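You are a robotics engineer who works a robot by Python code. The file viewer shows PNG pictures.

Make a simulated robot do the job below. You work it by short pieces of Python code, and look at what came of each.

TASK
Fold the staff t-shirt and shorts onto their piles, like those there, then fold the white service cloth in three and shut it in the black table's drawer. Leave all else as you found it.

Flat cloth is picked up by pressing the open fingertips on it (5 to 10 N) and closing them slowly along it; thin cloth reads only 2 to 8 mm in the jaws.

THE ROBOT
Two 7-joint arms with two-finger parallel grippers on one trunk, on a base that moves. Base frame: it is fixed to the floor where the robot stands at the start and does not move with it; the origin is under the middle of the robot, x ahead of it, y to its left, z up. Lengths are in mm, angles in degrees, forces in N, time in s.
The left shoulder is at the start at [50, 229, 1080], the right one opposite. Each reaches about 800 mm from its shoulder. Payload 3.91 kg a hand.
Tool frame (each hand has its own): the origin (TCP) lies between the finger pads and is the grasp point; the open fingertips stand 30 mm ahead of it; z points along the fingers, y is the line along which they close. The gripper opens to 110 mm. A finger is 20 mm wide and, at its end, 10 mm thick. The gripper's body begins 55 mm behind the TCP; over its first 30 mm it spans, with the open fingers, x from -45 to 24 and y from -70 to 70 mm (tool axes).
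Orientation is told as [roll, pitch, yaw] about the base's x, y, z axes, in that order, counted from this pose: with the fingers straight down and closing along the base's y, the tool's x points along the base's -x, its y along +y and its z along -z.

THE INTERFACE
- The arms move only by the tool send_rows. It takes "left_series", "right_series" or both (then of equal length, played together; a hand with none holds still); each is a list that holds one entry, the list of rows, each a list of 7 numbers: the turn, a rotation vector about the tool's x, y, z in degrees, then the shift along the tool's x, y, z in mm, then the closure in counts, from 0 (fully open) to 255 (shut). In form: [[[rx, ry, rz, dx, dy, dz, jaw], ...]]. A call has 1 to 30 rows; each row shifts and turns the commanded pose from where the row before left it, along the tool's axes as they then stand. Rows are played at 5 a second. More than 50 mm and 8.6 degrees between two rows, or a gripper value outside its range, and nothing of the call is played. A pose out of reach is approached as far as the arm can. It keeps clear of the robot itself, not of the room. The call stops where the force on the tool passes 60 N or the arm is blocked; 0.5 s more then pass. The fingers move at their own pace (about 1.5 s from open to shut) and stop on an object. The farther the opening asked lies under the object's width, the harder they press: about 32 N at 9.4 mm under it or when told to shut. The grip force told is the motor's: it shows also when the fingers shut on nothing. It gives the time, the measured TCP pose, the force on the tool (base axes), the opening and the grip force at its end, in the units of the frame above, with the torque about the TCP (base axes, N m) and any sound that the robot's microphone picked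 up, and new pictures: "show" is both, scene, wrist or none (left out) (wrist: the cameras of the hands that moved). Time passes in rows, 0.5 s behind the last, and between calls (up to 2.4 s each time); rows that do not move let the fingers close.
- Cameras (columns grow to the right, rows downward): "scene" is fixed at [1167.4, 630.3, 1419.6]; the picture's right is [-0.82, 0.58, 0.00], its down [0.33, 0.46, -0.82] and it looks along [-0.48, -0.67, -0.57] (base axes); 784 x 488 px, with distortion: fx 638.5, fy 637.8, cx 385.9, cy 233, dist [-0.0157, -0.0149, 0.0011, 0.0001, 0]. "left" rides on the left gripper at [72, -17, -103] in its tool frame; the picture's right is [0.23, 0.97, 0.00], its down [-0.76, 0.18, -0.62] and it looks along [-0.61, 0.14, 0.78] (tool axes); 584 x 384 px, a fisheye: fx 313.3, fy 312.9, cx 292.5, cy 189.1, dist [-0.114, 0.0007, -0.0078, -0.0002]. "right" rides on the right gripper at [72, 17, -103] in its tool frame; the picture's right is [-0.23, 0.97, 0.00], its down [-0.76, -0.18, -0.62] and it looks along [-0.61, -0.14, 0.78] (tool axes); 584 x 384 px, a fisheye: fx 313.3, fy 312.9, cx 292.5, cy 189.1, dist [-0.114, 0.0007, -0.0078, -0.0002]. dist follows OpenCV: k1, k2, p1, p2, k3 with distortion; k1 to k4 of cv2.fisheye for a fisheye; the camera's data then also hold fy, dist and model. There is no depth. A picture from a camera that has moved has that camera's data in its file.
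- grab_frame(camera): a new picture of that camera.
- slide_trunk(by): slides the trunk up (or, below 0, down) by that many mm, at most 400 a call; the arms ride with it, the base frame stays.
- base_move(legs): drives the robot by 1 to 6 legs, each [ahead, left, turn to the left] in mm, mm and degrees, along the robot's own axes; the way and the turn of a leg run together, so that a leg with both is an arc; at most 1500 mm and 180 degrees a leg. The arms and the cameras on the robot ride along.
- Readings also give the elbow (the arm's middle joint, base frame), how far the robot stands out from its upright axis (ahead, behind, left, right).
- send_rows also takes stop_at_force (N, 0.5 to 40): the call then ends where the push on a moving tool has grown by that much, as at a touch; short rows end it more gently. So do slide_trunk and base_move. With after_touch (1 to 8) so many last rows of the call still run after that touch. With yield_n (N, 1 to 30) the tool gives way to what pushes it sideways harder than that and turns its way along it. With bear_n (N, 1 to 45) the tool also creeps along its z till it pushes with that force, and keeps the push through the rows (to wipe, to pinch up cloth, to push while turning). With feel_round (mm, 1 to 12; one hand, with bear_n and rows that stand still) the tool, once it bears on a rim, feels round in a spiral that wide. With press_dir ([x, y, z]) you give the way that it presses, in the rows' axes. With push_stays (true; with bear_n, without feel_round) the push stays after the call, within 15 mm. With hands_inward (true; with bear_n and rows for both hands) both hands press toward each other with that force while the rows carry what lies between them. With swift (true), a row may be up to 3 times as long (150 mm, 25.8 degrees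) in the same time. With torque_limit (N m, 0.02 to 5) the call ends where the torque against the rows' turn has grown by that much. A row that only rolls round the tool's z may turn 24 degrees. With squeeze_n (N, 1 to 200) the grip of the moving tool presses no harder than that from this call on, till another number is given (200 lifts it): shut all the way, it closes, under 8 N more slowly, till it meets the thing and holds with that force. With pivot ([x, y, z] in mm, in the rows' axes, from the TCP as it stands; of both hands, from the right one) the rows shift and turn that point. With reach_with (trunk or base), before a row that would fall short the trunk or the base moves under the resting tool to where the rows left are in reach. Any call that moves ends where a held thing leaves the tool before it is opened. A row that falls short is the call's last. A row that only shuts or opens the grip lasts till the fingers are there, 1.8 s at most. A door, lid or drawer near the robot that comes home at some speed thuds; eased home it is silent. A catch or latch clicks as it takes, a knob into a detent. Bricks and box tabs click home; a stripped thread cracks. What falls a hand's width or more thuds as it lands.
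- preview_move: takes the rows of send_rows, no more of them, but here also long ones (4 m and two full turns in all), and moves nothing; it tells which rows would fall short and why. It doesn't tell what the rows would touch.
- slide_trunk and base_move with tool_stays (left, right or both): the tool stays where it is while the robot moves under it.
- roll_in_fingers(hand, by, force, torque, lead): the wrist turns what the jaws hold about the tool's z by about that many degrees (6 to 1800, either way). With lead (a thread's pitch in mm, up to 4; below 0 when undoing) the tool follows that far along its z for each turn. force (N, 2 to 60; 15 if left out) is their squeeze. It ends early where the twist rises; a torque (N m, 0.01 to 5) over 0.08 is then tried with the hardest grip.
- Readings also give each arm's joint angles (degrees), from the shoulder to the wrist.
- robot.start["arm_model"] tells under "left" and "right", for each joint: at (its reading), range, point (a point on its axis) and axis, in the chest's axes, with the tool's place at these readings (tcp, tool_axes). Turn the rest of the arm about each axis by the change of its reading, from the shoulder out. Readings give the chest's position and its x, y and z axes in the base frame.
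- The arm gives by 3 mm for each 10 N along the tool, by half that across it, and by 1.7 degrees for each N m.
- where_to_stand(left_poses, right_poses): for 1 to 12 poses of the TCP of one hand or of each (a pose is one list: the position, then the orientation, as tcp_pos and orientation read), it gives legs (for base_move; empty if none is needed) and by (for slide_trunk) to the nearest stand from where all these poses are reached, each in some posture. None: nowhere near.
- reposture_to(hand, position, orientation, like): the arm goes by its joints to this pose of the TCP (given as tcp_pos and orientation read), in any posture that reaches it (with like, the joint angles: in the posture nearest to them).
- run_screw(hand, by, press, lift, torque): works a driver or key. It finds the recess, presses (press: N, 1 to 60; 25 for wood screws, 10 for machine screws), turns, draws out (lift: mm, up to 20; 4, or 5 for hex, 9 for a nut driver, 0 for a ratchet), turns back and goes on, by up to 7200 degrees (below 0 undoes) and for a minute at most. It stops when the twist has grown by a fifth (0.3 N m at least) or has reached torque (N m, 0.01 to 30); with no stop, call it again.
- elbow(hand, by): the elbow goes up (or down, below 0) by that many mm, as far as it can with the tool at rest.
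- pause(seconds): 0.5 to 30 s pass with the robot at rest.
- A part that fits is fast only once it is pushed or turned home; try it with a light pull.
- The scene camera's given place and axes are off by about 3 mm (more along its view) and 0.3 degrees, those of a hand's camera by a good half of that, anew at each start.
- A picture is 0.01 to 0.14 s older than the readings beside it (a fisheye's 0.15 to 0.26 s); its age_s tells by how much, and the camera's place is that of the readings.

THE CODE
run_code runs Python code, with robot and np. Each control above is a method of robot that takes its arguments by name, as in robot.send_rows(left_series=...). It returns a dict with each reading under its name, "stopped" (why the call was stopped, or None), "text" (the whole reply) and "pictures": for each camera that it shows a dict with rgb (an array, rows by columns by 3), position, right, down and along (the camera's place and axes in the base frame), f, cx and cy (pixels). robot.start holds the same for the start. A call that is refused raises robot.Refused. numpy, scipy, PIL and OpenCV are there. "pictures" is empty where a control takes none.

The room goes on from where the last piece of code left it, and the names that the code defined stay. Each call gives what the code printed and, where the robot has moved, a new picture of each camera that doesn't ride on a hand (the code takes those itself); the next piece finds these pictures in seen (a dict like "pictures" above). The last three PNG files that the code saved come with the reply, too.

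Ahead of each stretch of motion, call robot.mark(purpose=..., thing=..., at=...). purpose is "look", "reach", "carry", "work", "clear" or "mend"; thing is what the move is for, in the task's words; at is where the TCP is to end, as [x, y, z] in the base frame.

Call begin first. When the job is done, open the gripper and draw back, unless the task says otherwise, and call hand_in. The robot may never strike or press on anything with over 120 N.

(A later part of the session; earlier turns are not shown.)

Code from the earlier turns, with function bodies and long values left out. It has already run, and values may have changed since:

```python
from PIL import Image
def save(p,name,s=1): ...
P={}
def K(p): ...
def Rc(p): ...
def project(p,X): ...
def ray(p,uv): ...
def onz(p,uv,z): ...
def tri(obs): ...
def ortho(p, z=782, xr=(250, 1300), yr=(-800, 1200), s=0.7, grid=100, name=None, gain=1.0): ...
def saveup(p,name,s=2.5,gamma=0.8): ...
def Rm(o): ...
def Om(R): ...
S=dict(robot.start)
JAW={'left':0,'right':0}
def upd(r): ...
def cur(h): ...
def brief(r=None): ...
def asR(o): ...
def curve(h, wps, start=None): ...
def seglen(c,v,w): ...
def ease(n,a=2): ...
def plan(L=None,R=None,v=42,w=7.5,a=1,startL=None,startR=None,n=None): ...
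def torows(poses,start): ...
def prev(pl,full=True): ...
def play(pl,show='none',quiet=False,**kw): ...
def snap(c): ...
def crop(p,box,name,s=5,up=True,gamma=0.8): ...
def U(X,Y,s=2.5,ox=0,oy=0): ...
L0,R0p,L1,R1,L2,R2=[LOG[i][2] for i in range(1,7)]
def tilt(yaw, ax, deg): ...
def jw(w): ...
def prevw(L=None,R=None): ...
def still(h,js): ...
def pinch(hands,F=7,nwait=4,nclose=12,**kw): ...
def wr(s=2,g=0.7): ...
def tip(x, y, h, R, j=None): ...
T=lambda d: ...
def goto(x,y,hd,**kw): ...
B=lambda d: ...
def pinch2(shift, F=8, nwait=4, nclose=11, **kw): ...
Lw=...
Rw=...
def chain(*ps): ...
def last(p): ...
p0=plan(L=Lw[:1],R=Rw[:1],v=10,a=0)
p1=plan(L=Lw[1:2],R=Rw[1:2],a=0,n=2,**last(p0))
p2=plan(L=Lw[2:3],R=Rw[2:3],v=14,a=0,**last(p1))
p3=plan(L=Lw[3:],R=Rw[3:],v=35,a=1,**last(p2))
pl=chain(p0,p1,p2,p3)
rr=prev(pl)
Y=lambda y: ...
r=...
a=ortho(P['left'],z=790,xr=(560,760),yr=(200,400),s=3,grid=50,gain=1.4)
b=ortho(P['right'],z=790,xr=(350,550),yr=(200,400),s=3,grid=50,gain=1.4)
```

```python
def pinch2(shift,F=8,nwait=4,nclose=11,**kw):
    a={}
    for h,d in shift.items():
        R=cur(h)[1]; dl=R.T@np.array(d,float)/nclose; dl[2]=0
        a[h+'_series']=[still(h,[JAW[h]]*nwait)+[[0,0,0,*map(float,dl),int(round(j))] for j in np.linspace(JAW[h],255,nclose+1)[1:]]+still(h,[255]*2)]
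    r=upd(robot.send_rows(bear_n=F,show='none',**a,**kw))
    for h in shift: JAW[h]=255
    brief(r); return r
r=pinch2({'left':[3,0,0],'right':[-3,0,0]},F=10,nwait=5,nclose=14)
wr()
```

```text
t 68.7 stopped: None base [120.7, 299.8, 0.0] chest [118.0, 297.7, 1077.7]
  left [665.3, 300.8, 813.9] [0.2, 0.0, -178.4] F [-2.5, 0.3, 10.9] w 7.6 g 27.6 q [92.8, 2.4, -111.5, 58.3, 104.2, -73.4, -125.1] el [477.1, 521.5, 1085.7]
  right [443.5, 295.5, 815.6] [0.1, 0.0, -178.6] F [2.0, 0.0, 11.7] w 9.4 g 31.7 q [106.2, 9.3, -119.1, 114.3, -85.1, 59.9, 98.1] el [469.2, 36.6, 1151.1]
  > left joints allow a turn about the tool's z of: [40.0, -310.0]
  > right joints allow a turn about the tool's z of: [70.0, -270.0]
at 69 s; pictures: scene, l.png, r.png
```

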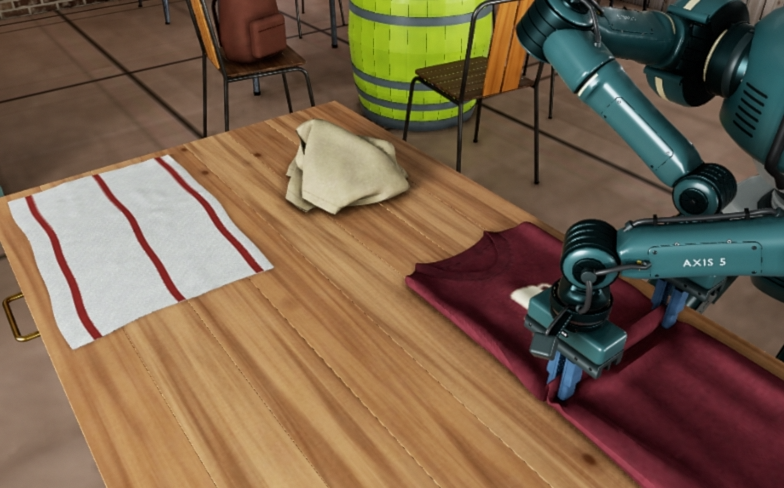

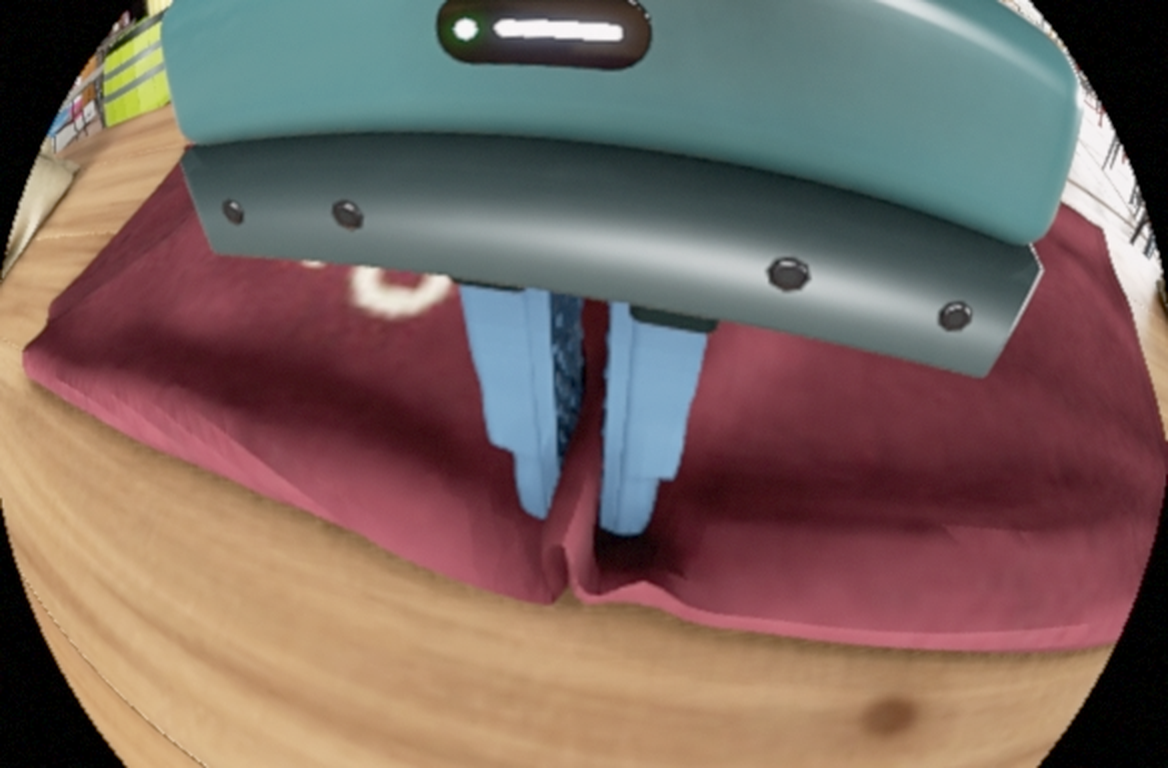

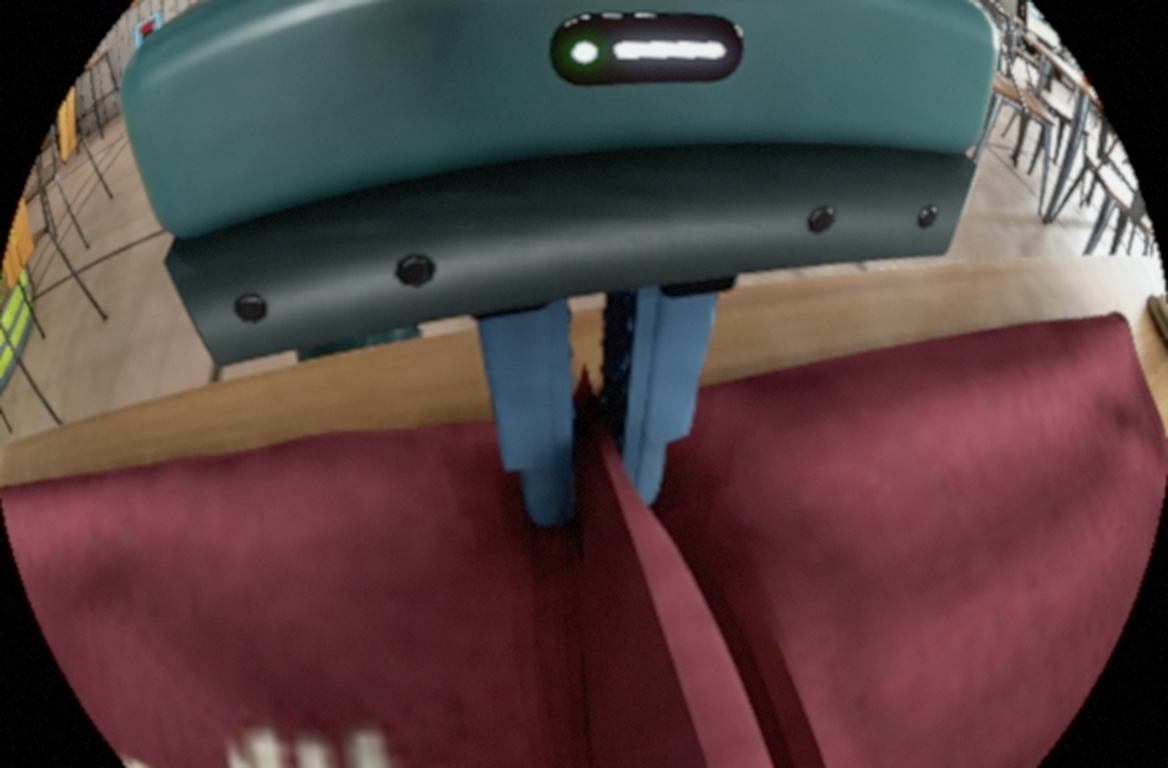

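```python
robot.mark(purpose="carry",thing="staff t-shirt",at=[555,409,1215])
play(plan(L=[([665,301,1000],Y(-178.5))],R=[([443.5,295.5,1000],Y(-178.5))],v=28,a=2))
r=upd(robot.slide_trunk(by=200)); brief(r)
def pair(c,ang,half,z,R):  # left hand at heading ang from the middle c
    u=np.array([np.cos(np.radians(ang)),np.sin(np.radians(ang))])
    return (np.r_[np.array(c)+half*u,z],R),(np.r_[np.array(c)-half*u,z],R)
ws=[pair((555+10*k,298),1.5+88.5*k,111,S['left_tcp_pos'][2]+15*k,tilt(-178.5+88.5*k,-88.5+88.5*k,15*k)) for k in(.25,.5,.75,1)]
pl=plan(L=[w[0] for w in ws],R=[w[1] for w in ws],v=30,w=6,a=2); rr=prev(pl)
```

```text
t 71.0 stopped: None base [120.7, 299.8, 0.0] chest [118.9, 298.7, 1078.7]
  left [666.8, 301.8, 995.6] [0.1, -0.2, -178.5] F [-0.8, -0.3, 0.0] w 7.5 g 27.5 q [108.6, 2.7, -102.8, 55.7, 112.2, -91.1, -127.4] el [465.8, 522.6, 1171.2]
  right [442.9, 295.3, 993.3] [0.2, -0.1, -178.5] F [-0.4, 1.0, -1.0] w 9.4 g 32.1 q [122.0, 16.5, -100.4, 112.5, -61.4, 78.8, 88.7] el [429.7, 0.8, 1233.9]
  > left joints allow a turn about the tool's z of: [40.0, -310.0]
  > right joints allow a turn about the tool's z of: [130.0, -270.0]
t 74.1 stopped: None base [120.7, 299.8, 0.0] chest [120.2, 298.5, 1276.5]
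  left [667.4, 301.0, 1193.6] [0.1, -0.2, -178.5] F [-0.5, -0.4, -0.8] w 7.5 g 27.0 q [109.1, 2.8, -103.9, 55.8, 113.1, -90.5, -127.6] el [463.6, 523.2, 1373.4]
  right [444.4, 295.3, 1193.6] [0.2, -0.2, -178.5] F [0.1, 0.2, 0.4] w 9.4 g 32.6 q [122.6, 16.4, -101.2, 112.5, -60.9, 78.1, 88.3] el [427.0, -1.5, 1435.5]
every row is in reach
at 74 s; pictures: scene
```

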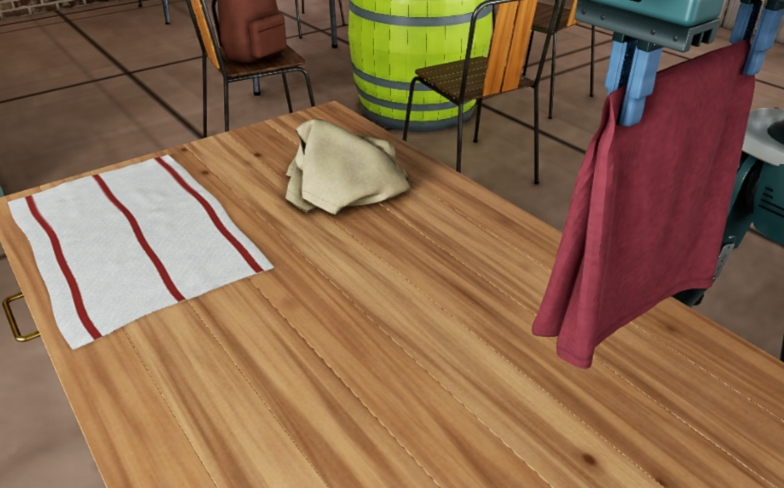

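```python
play(pl); wr(); crop(snap('scene'),(400,0,784,400),'a.png',2.5,gamma=0.65)
```

```text
t 78.7 stopped: None base [120.7, 299.8, 0.0] chest [120.0, 298.6, 1278.9]
  left [566.8, 408.0, 1211.6] [14.7, 0.1, -90.2] F [0.6, 0.8, -0.3] w 7.0 g 26.3 q [129.4, 31.6, -115.0, 109.2, 106.7, -73.0, -19.8] el [385.5, 676.3, 1445.4]
  right [565.7, 187.9, 1207.8] [15.2, 0.0, -89.7] F [0.1, -0.2, -1.4] w 8.6 g 31.5 q [114.9, 35.5, -97.9, 109.9, -83.3, 85.1, -16.7] el [408.1, -96.8, 1389.2]
  > left joints allow a turn about the tool's z of: [150.0, -210.0]
  > right joints allow a turn about the tool's z of: [190.0, -150.0]
at 80 s; pictures: scene, l.png, r.png, a.png
```

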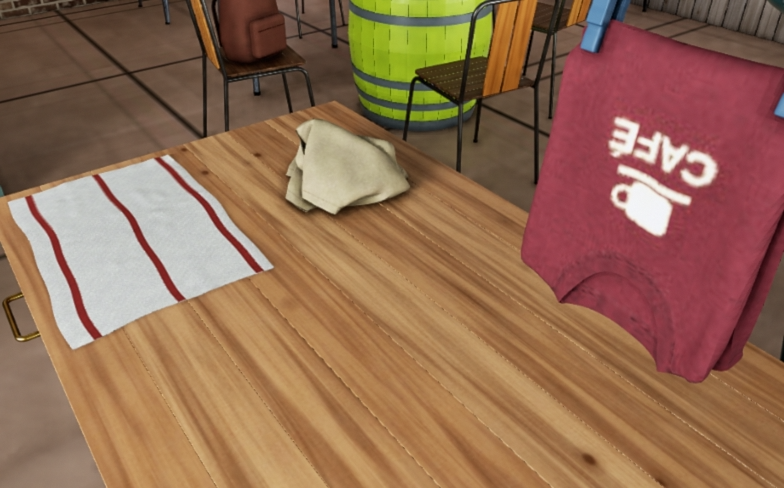

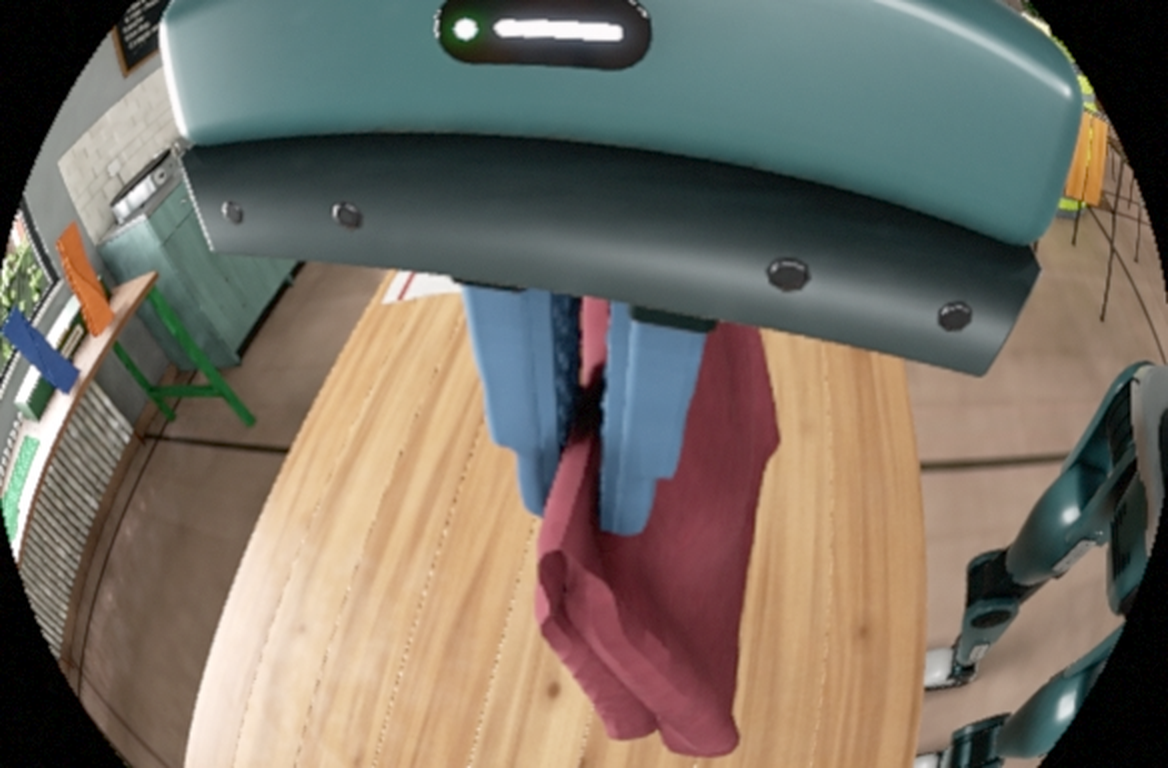

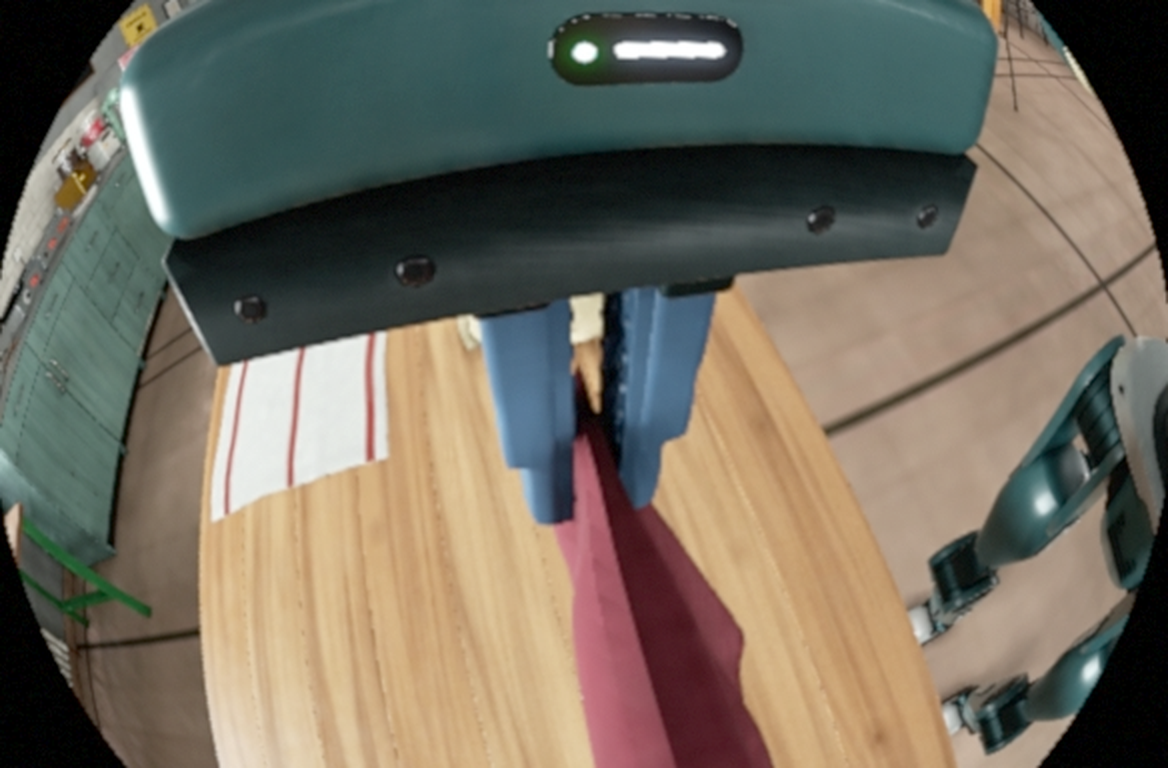

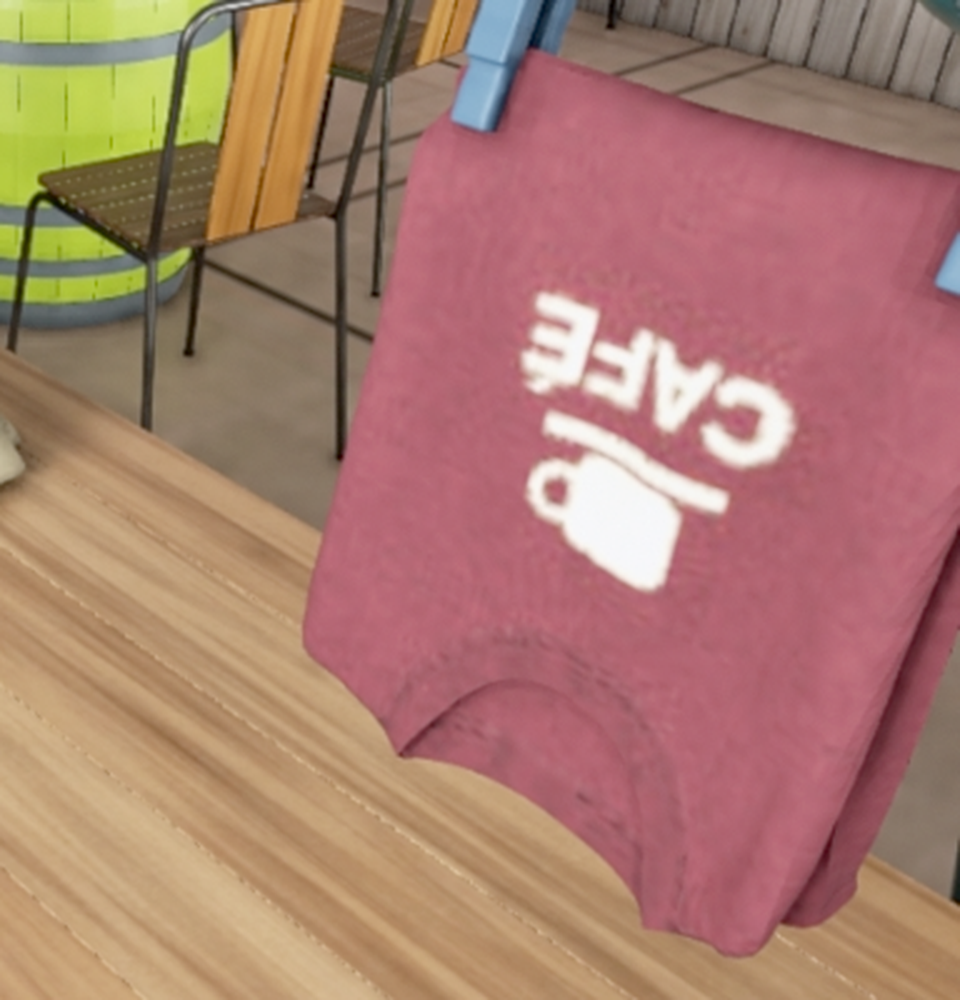

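```python
sc=P['scene']
for uv in((560,302),(660,371),(700,381),(521,255)):
    for x in(575,600):
        d=ray(sc,uv); t=(x-sc['position'][0])/d[0]; print(sc['position']+t*d,end=' ')
    print()
robot.mark(purpose="carry",thing="staff t-shirt",at=[840,750,1210])
r=upd(robot.base_move(legs=[goto(60,1680,0)])); brief(r)
wr()
```

```text
[575.  216.7 832.7] [600.  234.1 857.4] 
[575.  378.6 834.8] [600.  389.2 859.5] 
[575.  425.9 859. ] [600.  434.5 882.7] 
[575.  135.3 865.4] [600.  156.2 888.8] 
t 92.3 stopped: None base [53.1, 1688.4, 0.7] chest [50.4, 1689.0, 1278.7]
  left [495.8, 1805.9, 1211.2] [15.1, 0.2, -89.6] F [0.3, 0.3, -0.8] w 7.0 g 26.7 q [129.4, 31.6, -115.0, 109.6, 106.3, -73.0, -19.3] el [312.6, 2067.6, 1444.2]
  right [497.4, 1583.1, 1208.7] [15.3, -0.1, -89.2] F [-0.7, -0.4, -0.9] w 8.6 g 32.2 q [115.0, 35.5, -97.9, 109.9, -83.2, 85.1, -16.6] el [346.6, 1299.9, 1387.0]
at 92 s; pictures: scene, l.png, r.png
```

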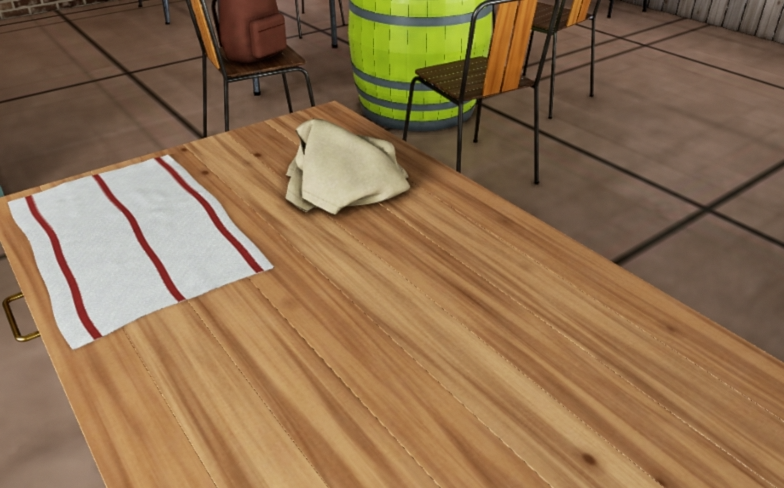

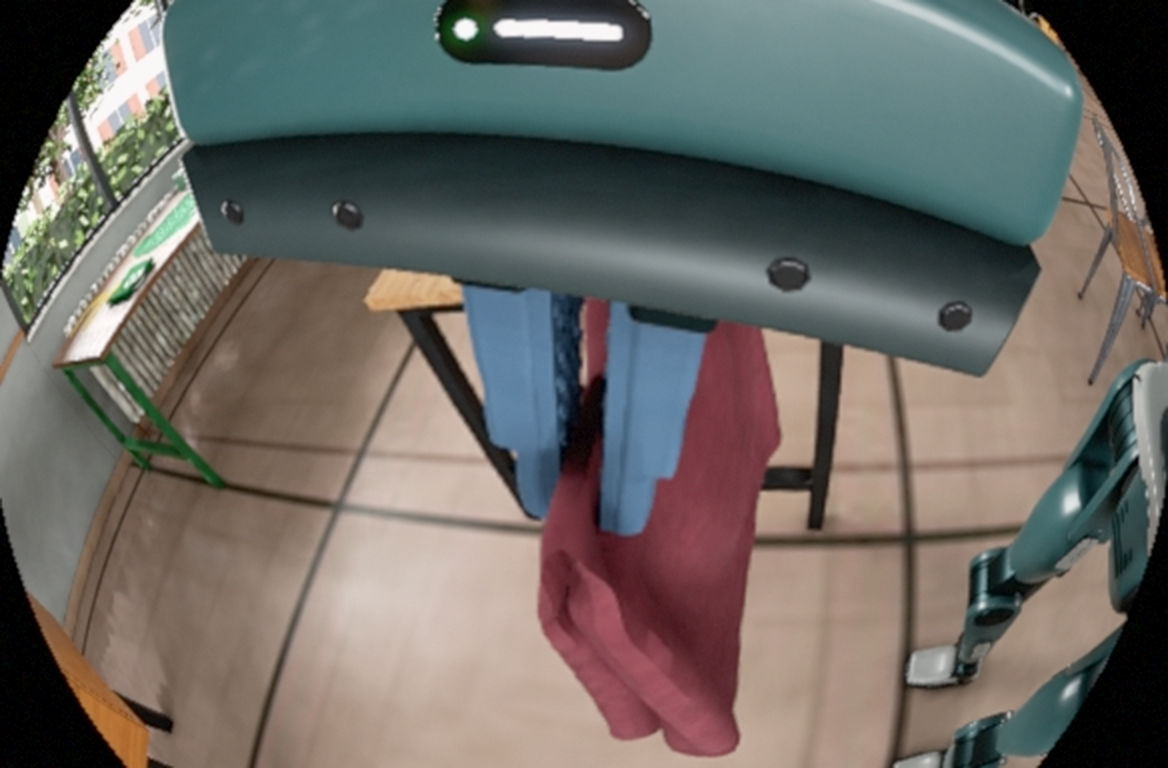

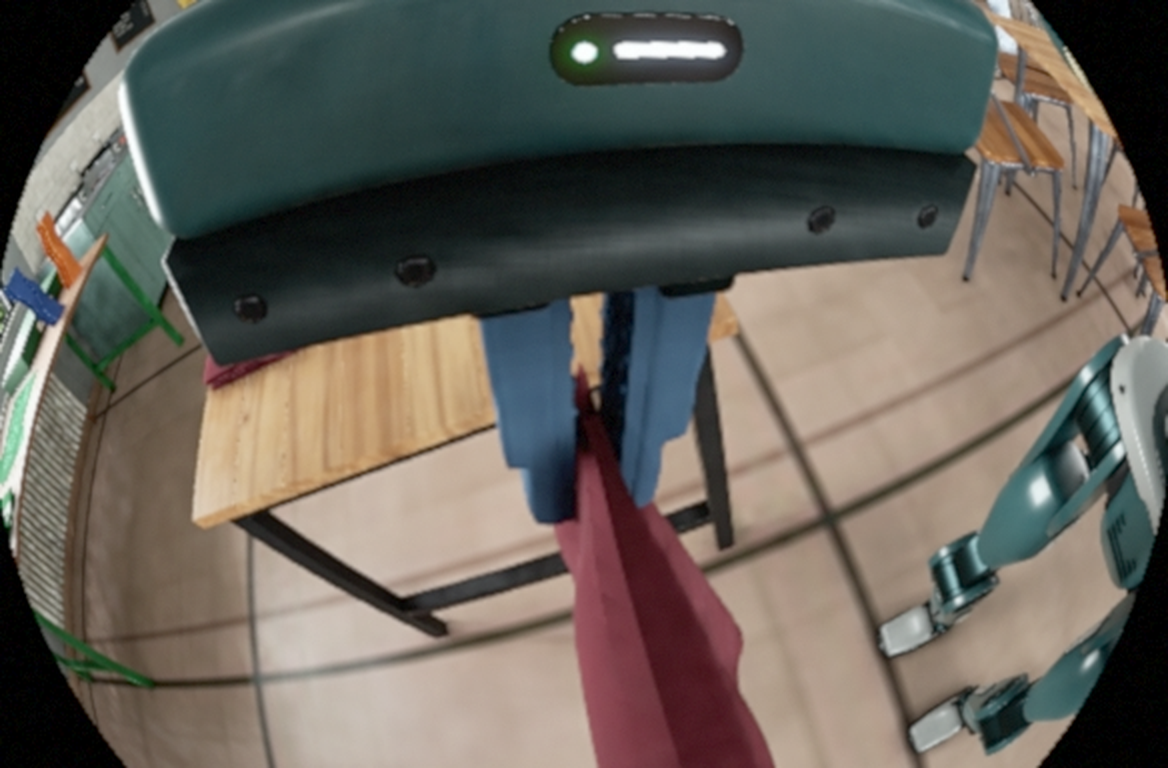

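```python
print('foos leg',onz(P['left'],U(172,725,2),0),'green leg',onz(P['left'],U(222,486,2),0),'table corner',onz(P['left'],U(366,300,2),780),onz(P['right'],U(194,520,2),780),'foot',onz(P['right'],U(446,634,2),0), 'toes',onz(P['right'],U(882,640,2),20),onz(P['right'],U(912,735,2),20))
def legs(*tg):
    bx,by,bh=S['robot x, y, heading']; out=[]
    for x,y,hd in tg:
        a=np.radians(bh); d=np.array([x-bx,y-by]); d=np.array([d@[np.cos(a),np.sin(a)],d@[-np.sin(a),np.cos(a)]])
        t=(hd-bh+180)%360-180; th=np.radians(t)
        if abs(th)>1e-3:
            V=np.array([[np.sin(th),-(1-np.cos(th))],[1-np.cos(th),np.sin(th)]])/th; d=np.linalg.solve(V,d)
        out.append([round(float(d[0]),1),round(float(d[1]),1),round(float(t),1)]); bx,by,bh=x,y,hd
    return out
lg=legs((1050,1680,0),(1660,1200,-90),(1560,870,-178.5)); print(lg)
fl=onz(P['left'],U(172,725,2),0)
if fl[1]>2400:
    r=upd(robot.base_move(legs=lg)); brief(r); wr()
```

```text
foos leg [2178. 2296.    0.] green leg [2401.7 1294.     0. ] table corner [1141.  1249.5  780. ] [1134.4 1246.8  780. ] foot [1082.3 1216.6    0. ] toes [ 144.4 1552.    20. ] [ 141.1 1806.    20. ]
[[996.8, -14.5, -0.7], [856.1, 102.1, -90.0], [338.9, 175.6, -88.5]]
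at 92 s; pictures: none, as the robot has not moved
```

```python
print('near foot',onz(P['left'],U(817,528,2),0),onz(P['right'],U(725,548,2),0),'near corner',onz(P['right'],U(738,325,2),780))
lg=legs((1050,1630,-3),(1660,1180,-90),(1560,870,-178.5)); print(lg)
r=upd(robot.base_move(legs=lg)); brief(r); wr()
```

```text
near foot [ 392.3 1198.7    0. ] [ 401.2 1201.1    0. ] near corner [ 351.9 1236.3  780. ]
[[998.0, -38.4, -3.7], [823.1, 146.4, -87.0], [323.0, 160.1, -88.5]]
t 106.0 stopped: None base [1575.7, 878.5, -177.9] chest [1571.2, 879.7, 1277.7]
  left [1130.4, 753.8, 1210.2] [14.9, 0.2, 91.8] F [0.2, 0.1, -1.9] w 7.0 g 26.6 q [129.4, 31.7, -115.0, 109.5, 106.3, -73.0, -19.5] el [1318.9, 494.8, 1439.3]
  right [1122.1, 974.4, 1207.6] [15.3, -0.1, 92.4] F [0.4, 0.2, -0.3] w 8.0 g 29.7 q [115.0, 35.3, -97.9, 109.9, -83.3, 85.2, -16.5] el [1268.6, 1260.5, 1389.9]
  > cut short: leg 2, 3
at 106 s; pictures: scene, l.png, r.png
```

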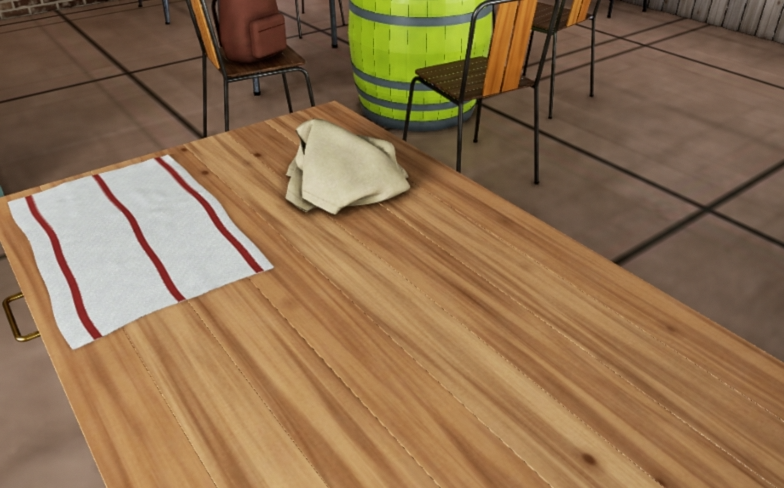

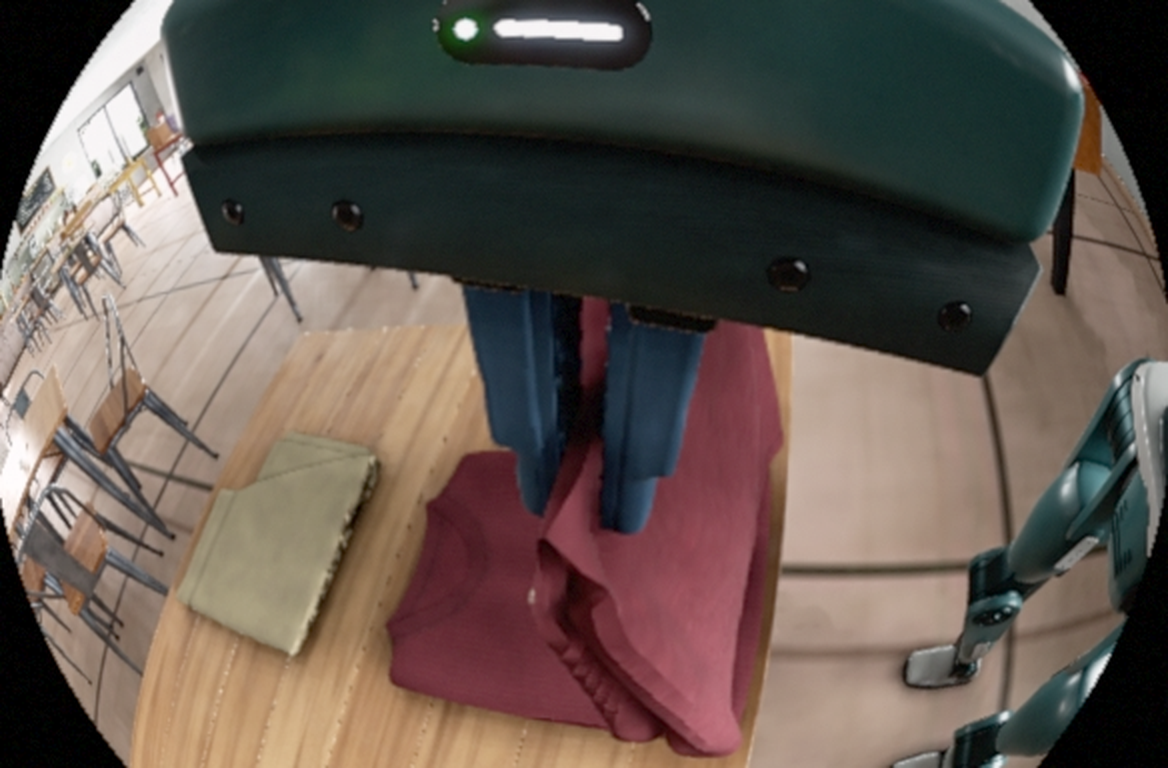

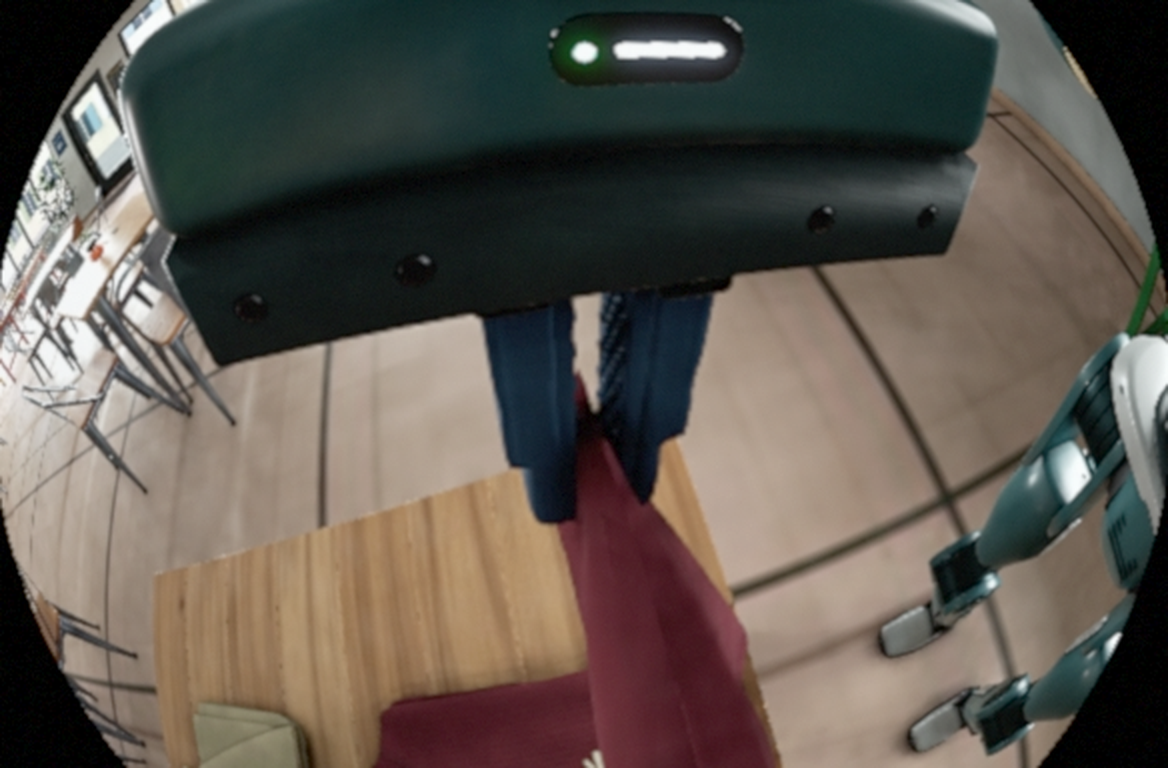

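```python
L3,R3=P['left'],P['right']
print('neck R',tri([(L3,U(388,628,2)),(L2,U(1008,780))]))
print('neck L',tri([(L3,U(427,505,2)),(L2,U(950,590))]))
print('shoulder L',tri([(L3,U(466,453,2)),(L2,U(958,525)),(R3,U(397,701,2))]))
print('shorts fold R',tri([(L3,U(294,655,2)),(L2,U(890,910))]))
a=ortho(L3,z=815,xr=(380,1200),yr=(650,1100),s=1.2,grid=50,gain=1.3); b=ortho(L2,z=815,xr=(380,1200),yr=(650,1100),s=1.2,grid=50,gain=1.3);c=ortho(R3,z=815,xr=(380,1200),yr=(650,1100),s=1.2,grid=50,gain=1.3)
Image.fromarray(np.hstack([np.array(a),np.array(b),np.array(c)])).save('o.png')
```

```text
neck R (array([796.7, 783.6, 790.7]), [1.8, 1.8])
neck L (array([792.3, 931.1, 803.4]), [4.0, 4.0])
shoulder L (array([ 821.7, 1003.4,  796.2]), [9.7, 1.5, 9.1])
shorts fold R (array([698.2, 710.1, 803.5]), [1.9, 1.9])
at 106 s; pictures: o.png
```

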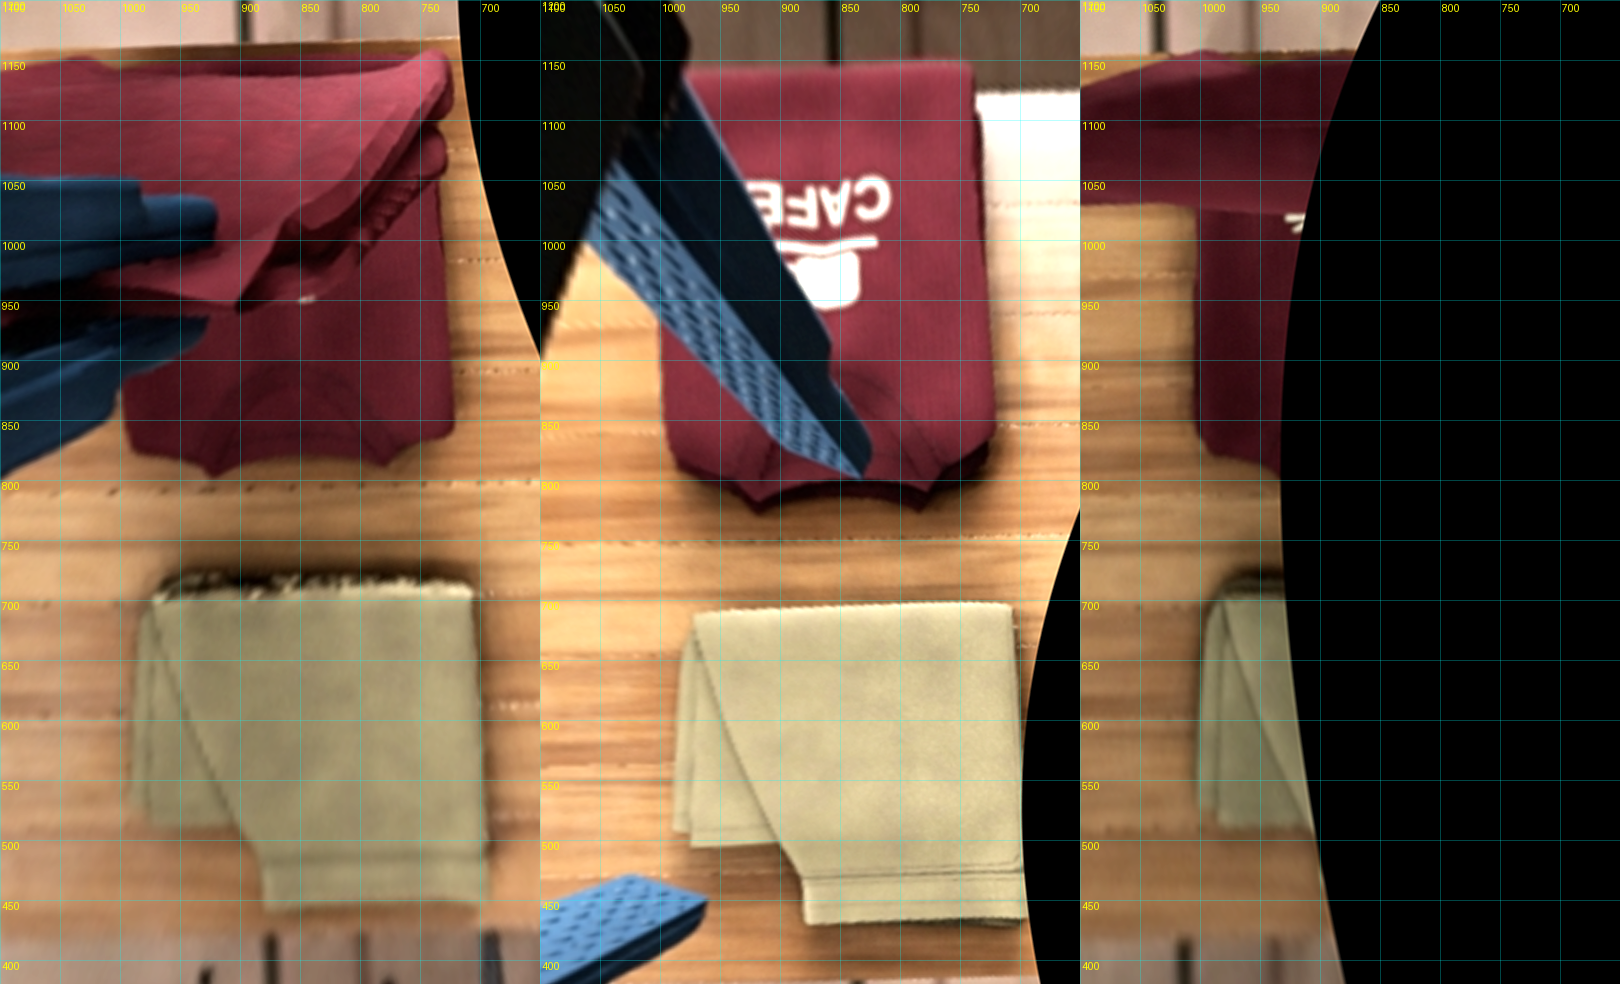

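```python
r=upd(robot.base_move(legs=legs((1500,880,-178)))); brief(r)
F=lambda d: tilt(92,182,d)
def two(x,h,t,j=None,half=111,yc=None):
    yc=(864+(x-812)*0.033) if yc is None else yc
    return tip(x+half*0.035,yc-half,h,F(t),j),tip(x-half*0.035,yc+half,h,F(t),j)
ws=[two(900,400,25),two(812,385,33),two(800,350,35)]
pl=plan(L=[w[0] for w in ws],R=[w[1] for w in ws],v=22,a=3); rr=prev(pl)
w2=[two(830,305,37),two(960,180,40),two(1112,45,42),two(1160,50,42,half=150)]
prevw(L=[w[0] for w in ws+w2],R=[w[1] for w in ws+w2])
if 'every row' in rr['text']:
    play(pl); wr()
```

```text
t 108.4 stopped: None base [1497.2, 881.5, -177.8] chest [1497.1, 881.1, 1279.0]
  left [1054.1, 756.0, 1210.1] [15.0, 0.2, 91.6] F [-0.1, 0.1, -0.8] w 7.0 g 26.6 q [129.4, 31.7, -115.0, 109.5, 106.3, -73.0, -19.5] el [1243.0, 496.8, 1442.3]
  right [1047.1, 975.9, 1208.9] [15.3, -0.1, 92.3] F [-0.1, -1.1, -0.4] w 8.0 g 29.2 q [115.0, 35.3, -97.9, 109.9, -83.3, 85.2, -16.5] el [1191.5, 1263.7, 1385.7]
every row is in reach
right hand would fall short: row 6, 7 (row 6: joint 3, 5 at its end (1 is at the shoulder); short by 32.0 mm and 1.0 degrees; another posture of the arm reaches the last pose; with reach_with the robot looks for a place from which the rows are in reach)
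t 111.9 stopped: None base [1496.9, 881.5, -177.8] chest [1495.3, 881.2, 1278.3]
  left [819.5, 753.0, 1153.7] [34.7, 0.0, 92.0] F [0.1, 0.8, -1.0] w 7.0 g 25.8 q [108.7, 14.7, -119.0, 64.7, 88.9, -53.8, -35.6] el [1165.5, 581.0, 1364.9]
  right [811.0, 976.5, 1153.4] [34.7, 0.0, 91.7] F [-0.6, -0.7, -0.4] w 7.9 g 29.1 q [100.0, 19.6, -102.2, 65.6, -104.6, 62.6, -37.6] el [1142.7, 1184.3, 1324.1]
  > left joints allow a turn about the tool's z of: [130.0, -200.0]
  > right joints allow a turn about the tool's z of: [230.0, -130.0]
at 112 s; pictures: scene, l.png, r.png
```

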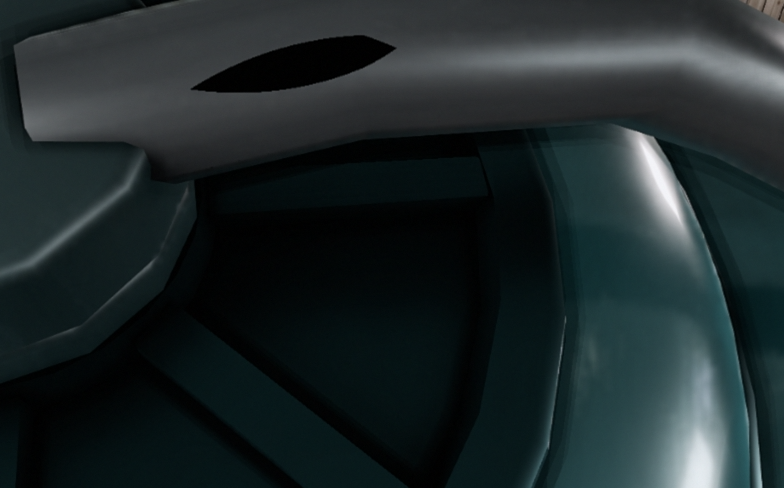

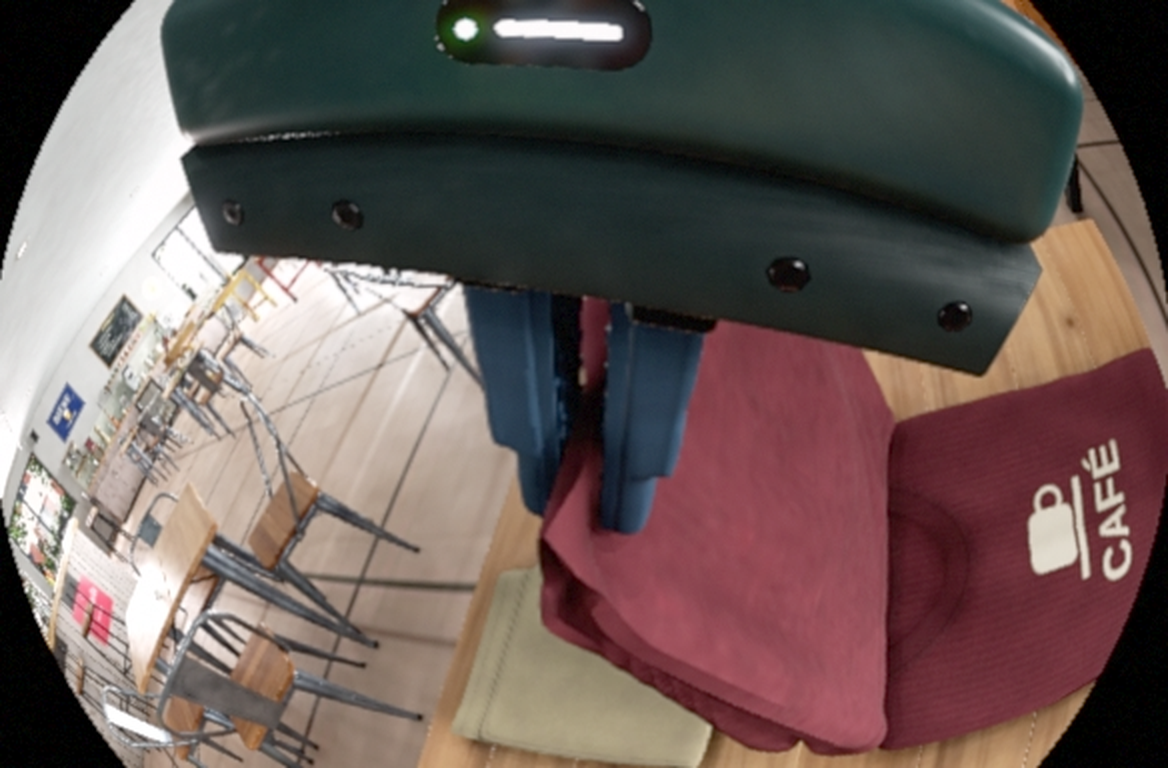

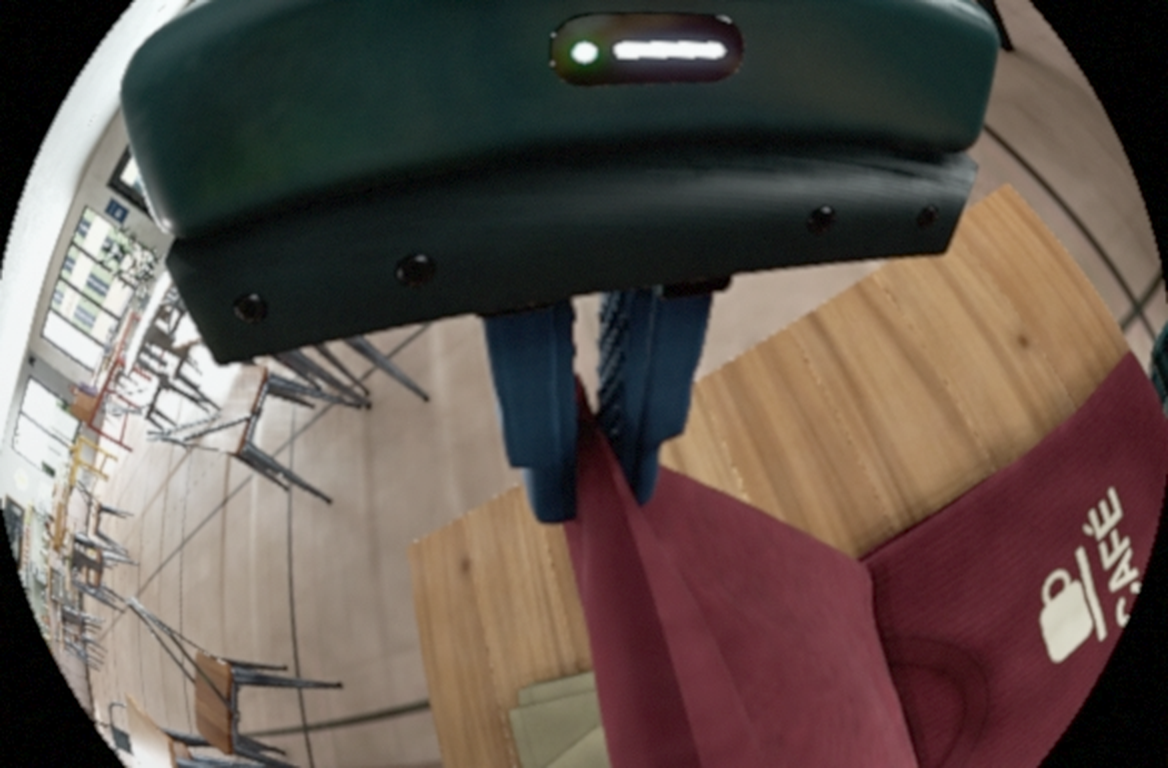

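```python
a=ortho(P['left'],z=812,xr=(650,1200),yr=(650,1100),s=1.6,grid=50,gain=1.3);c=ortho(P['right'],z=812,xr=(650,1200),yr=(650,1100),s=1.6,grid=50,gain=1.3)
Image.fromarray(np.hstack([np.array(a),np.array(c)])).save('o.png')
print('hem corner R',tri([(P['left'],U(891,420,2)),(P['right'],U(870,570,2))]))
for t in(42,35,30):
    w2=[two(815,322,35),two(880,255,35),two(960,180,t),two(1040,105,t),two(1112,45,t),two(1160,50,t,half=150)]
    prev(plan(L=[w[0] for w in w2],R=[w[1] for w in w2],v=22,a=2))
```

```text
hem corner R (array([829.6, 986.6, 829.2]), [0.6, 0.6])
right hand would fall short: row 20, 22, 23, 24 (row 20: joint 3, 5 at its end (1 is at the shoulder); short by 24.0 mm and 1.0 degrees; another posture of the arm reaches the last pose; with reach_with the robot looks for a place from which the rows are in reach)
right hand would fall short: row 23, 24 (row 23: joint 3, 5 at its end (1 is at the shoulder); short by 22.0 mm and 0.0 degrees; another posture of the arm reaches the last pose; with reach_with the robot looks for a place from which the rows are in reach)
right hand would fall short: row 25 (row 25: joint 3, 5 at its end (1 is at the shoulder); short by 10.0 mm and 1.0 degrees; another posture of the arm reaches the last pose; with reach_with the robot looks for a place from which the rows are in reach)
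at 114 s; pictures: scene, o.png
```

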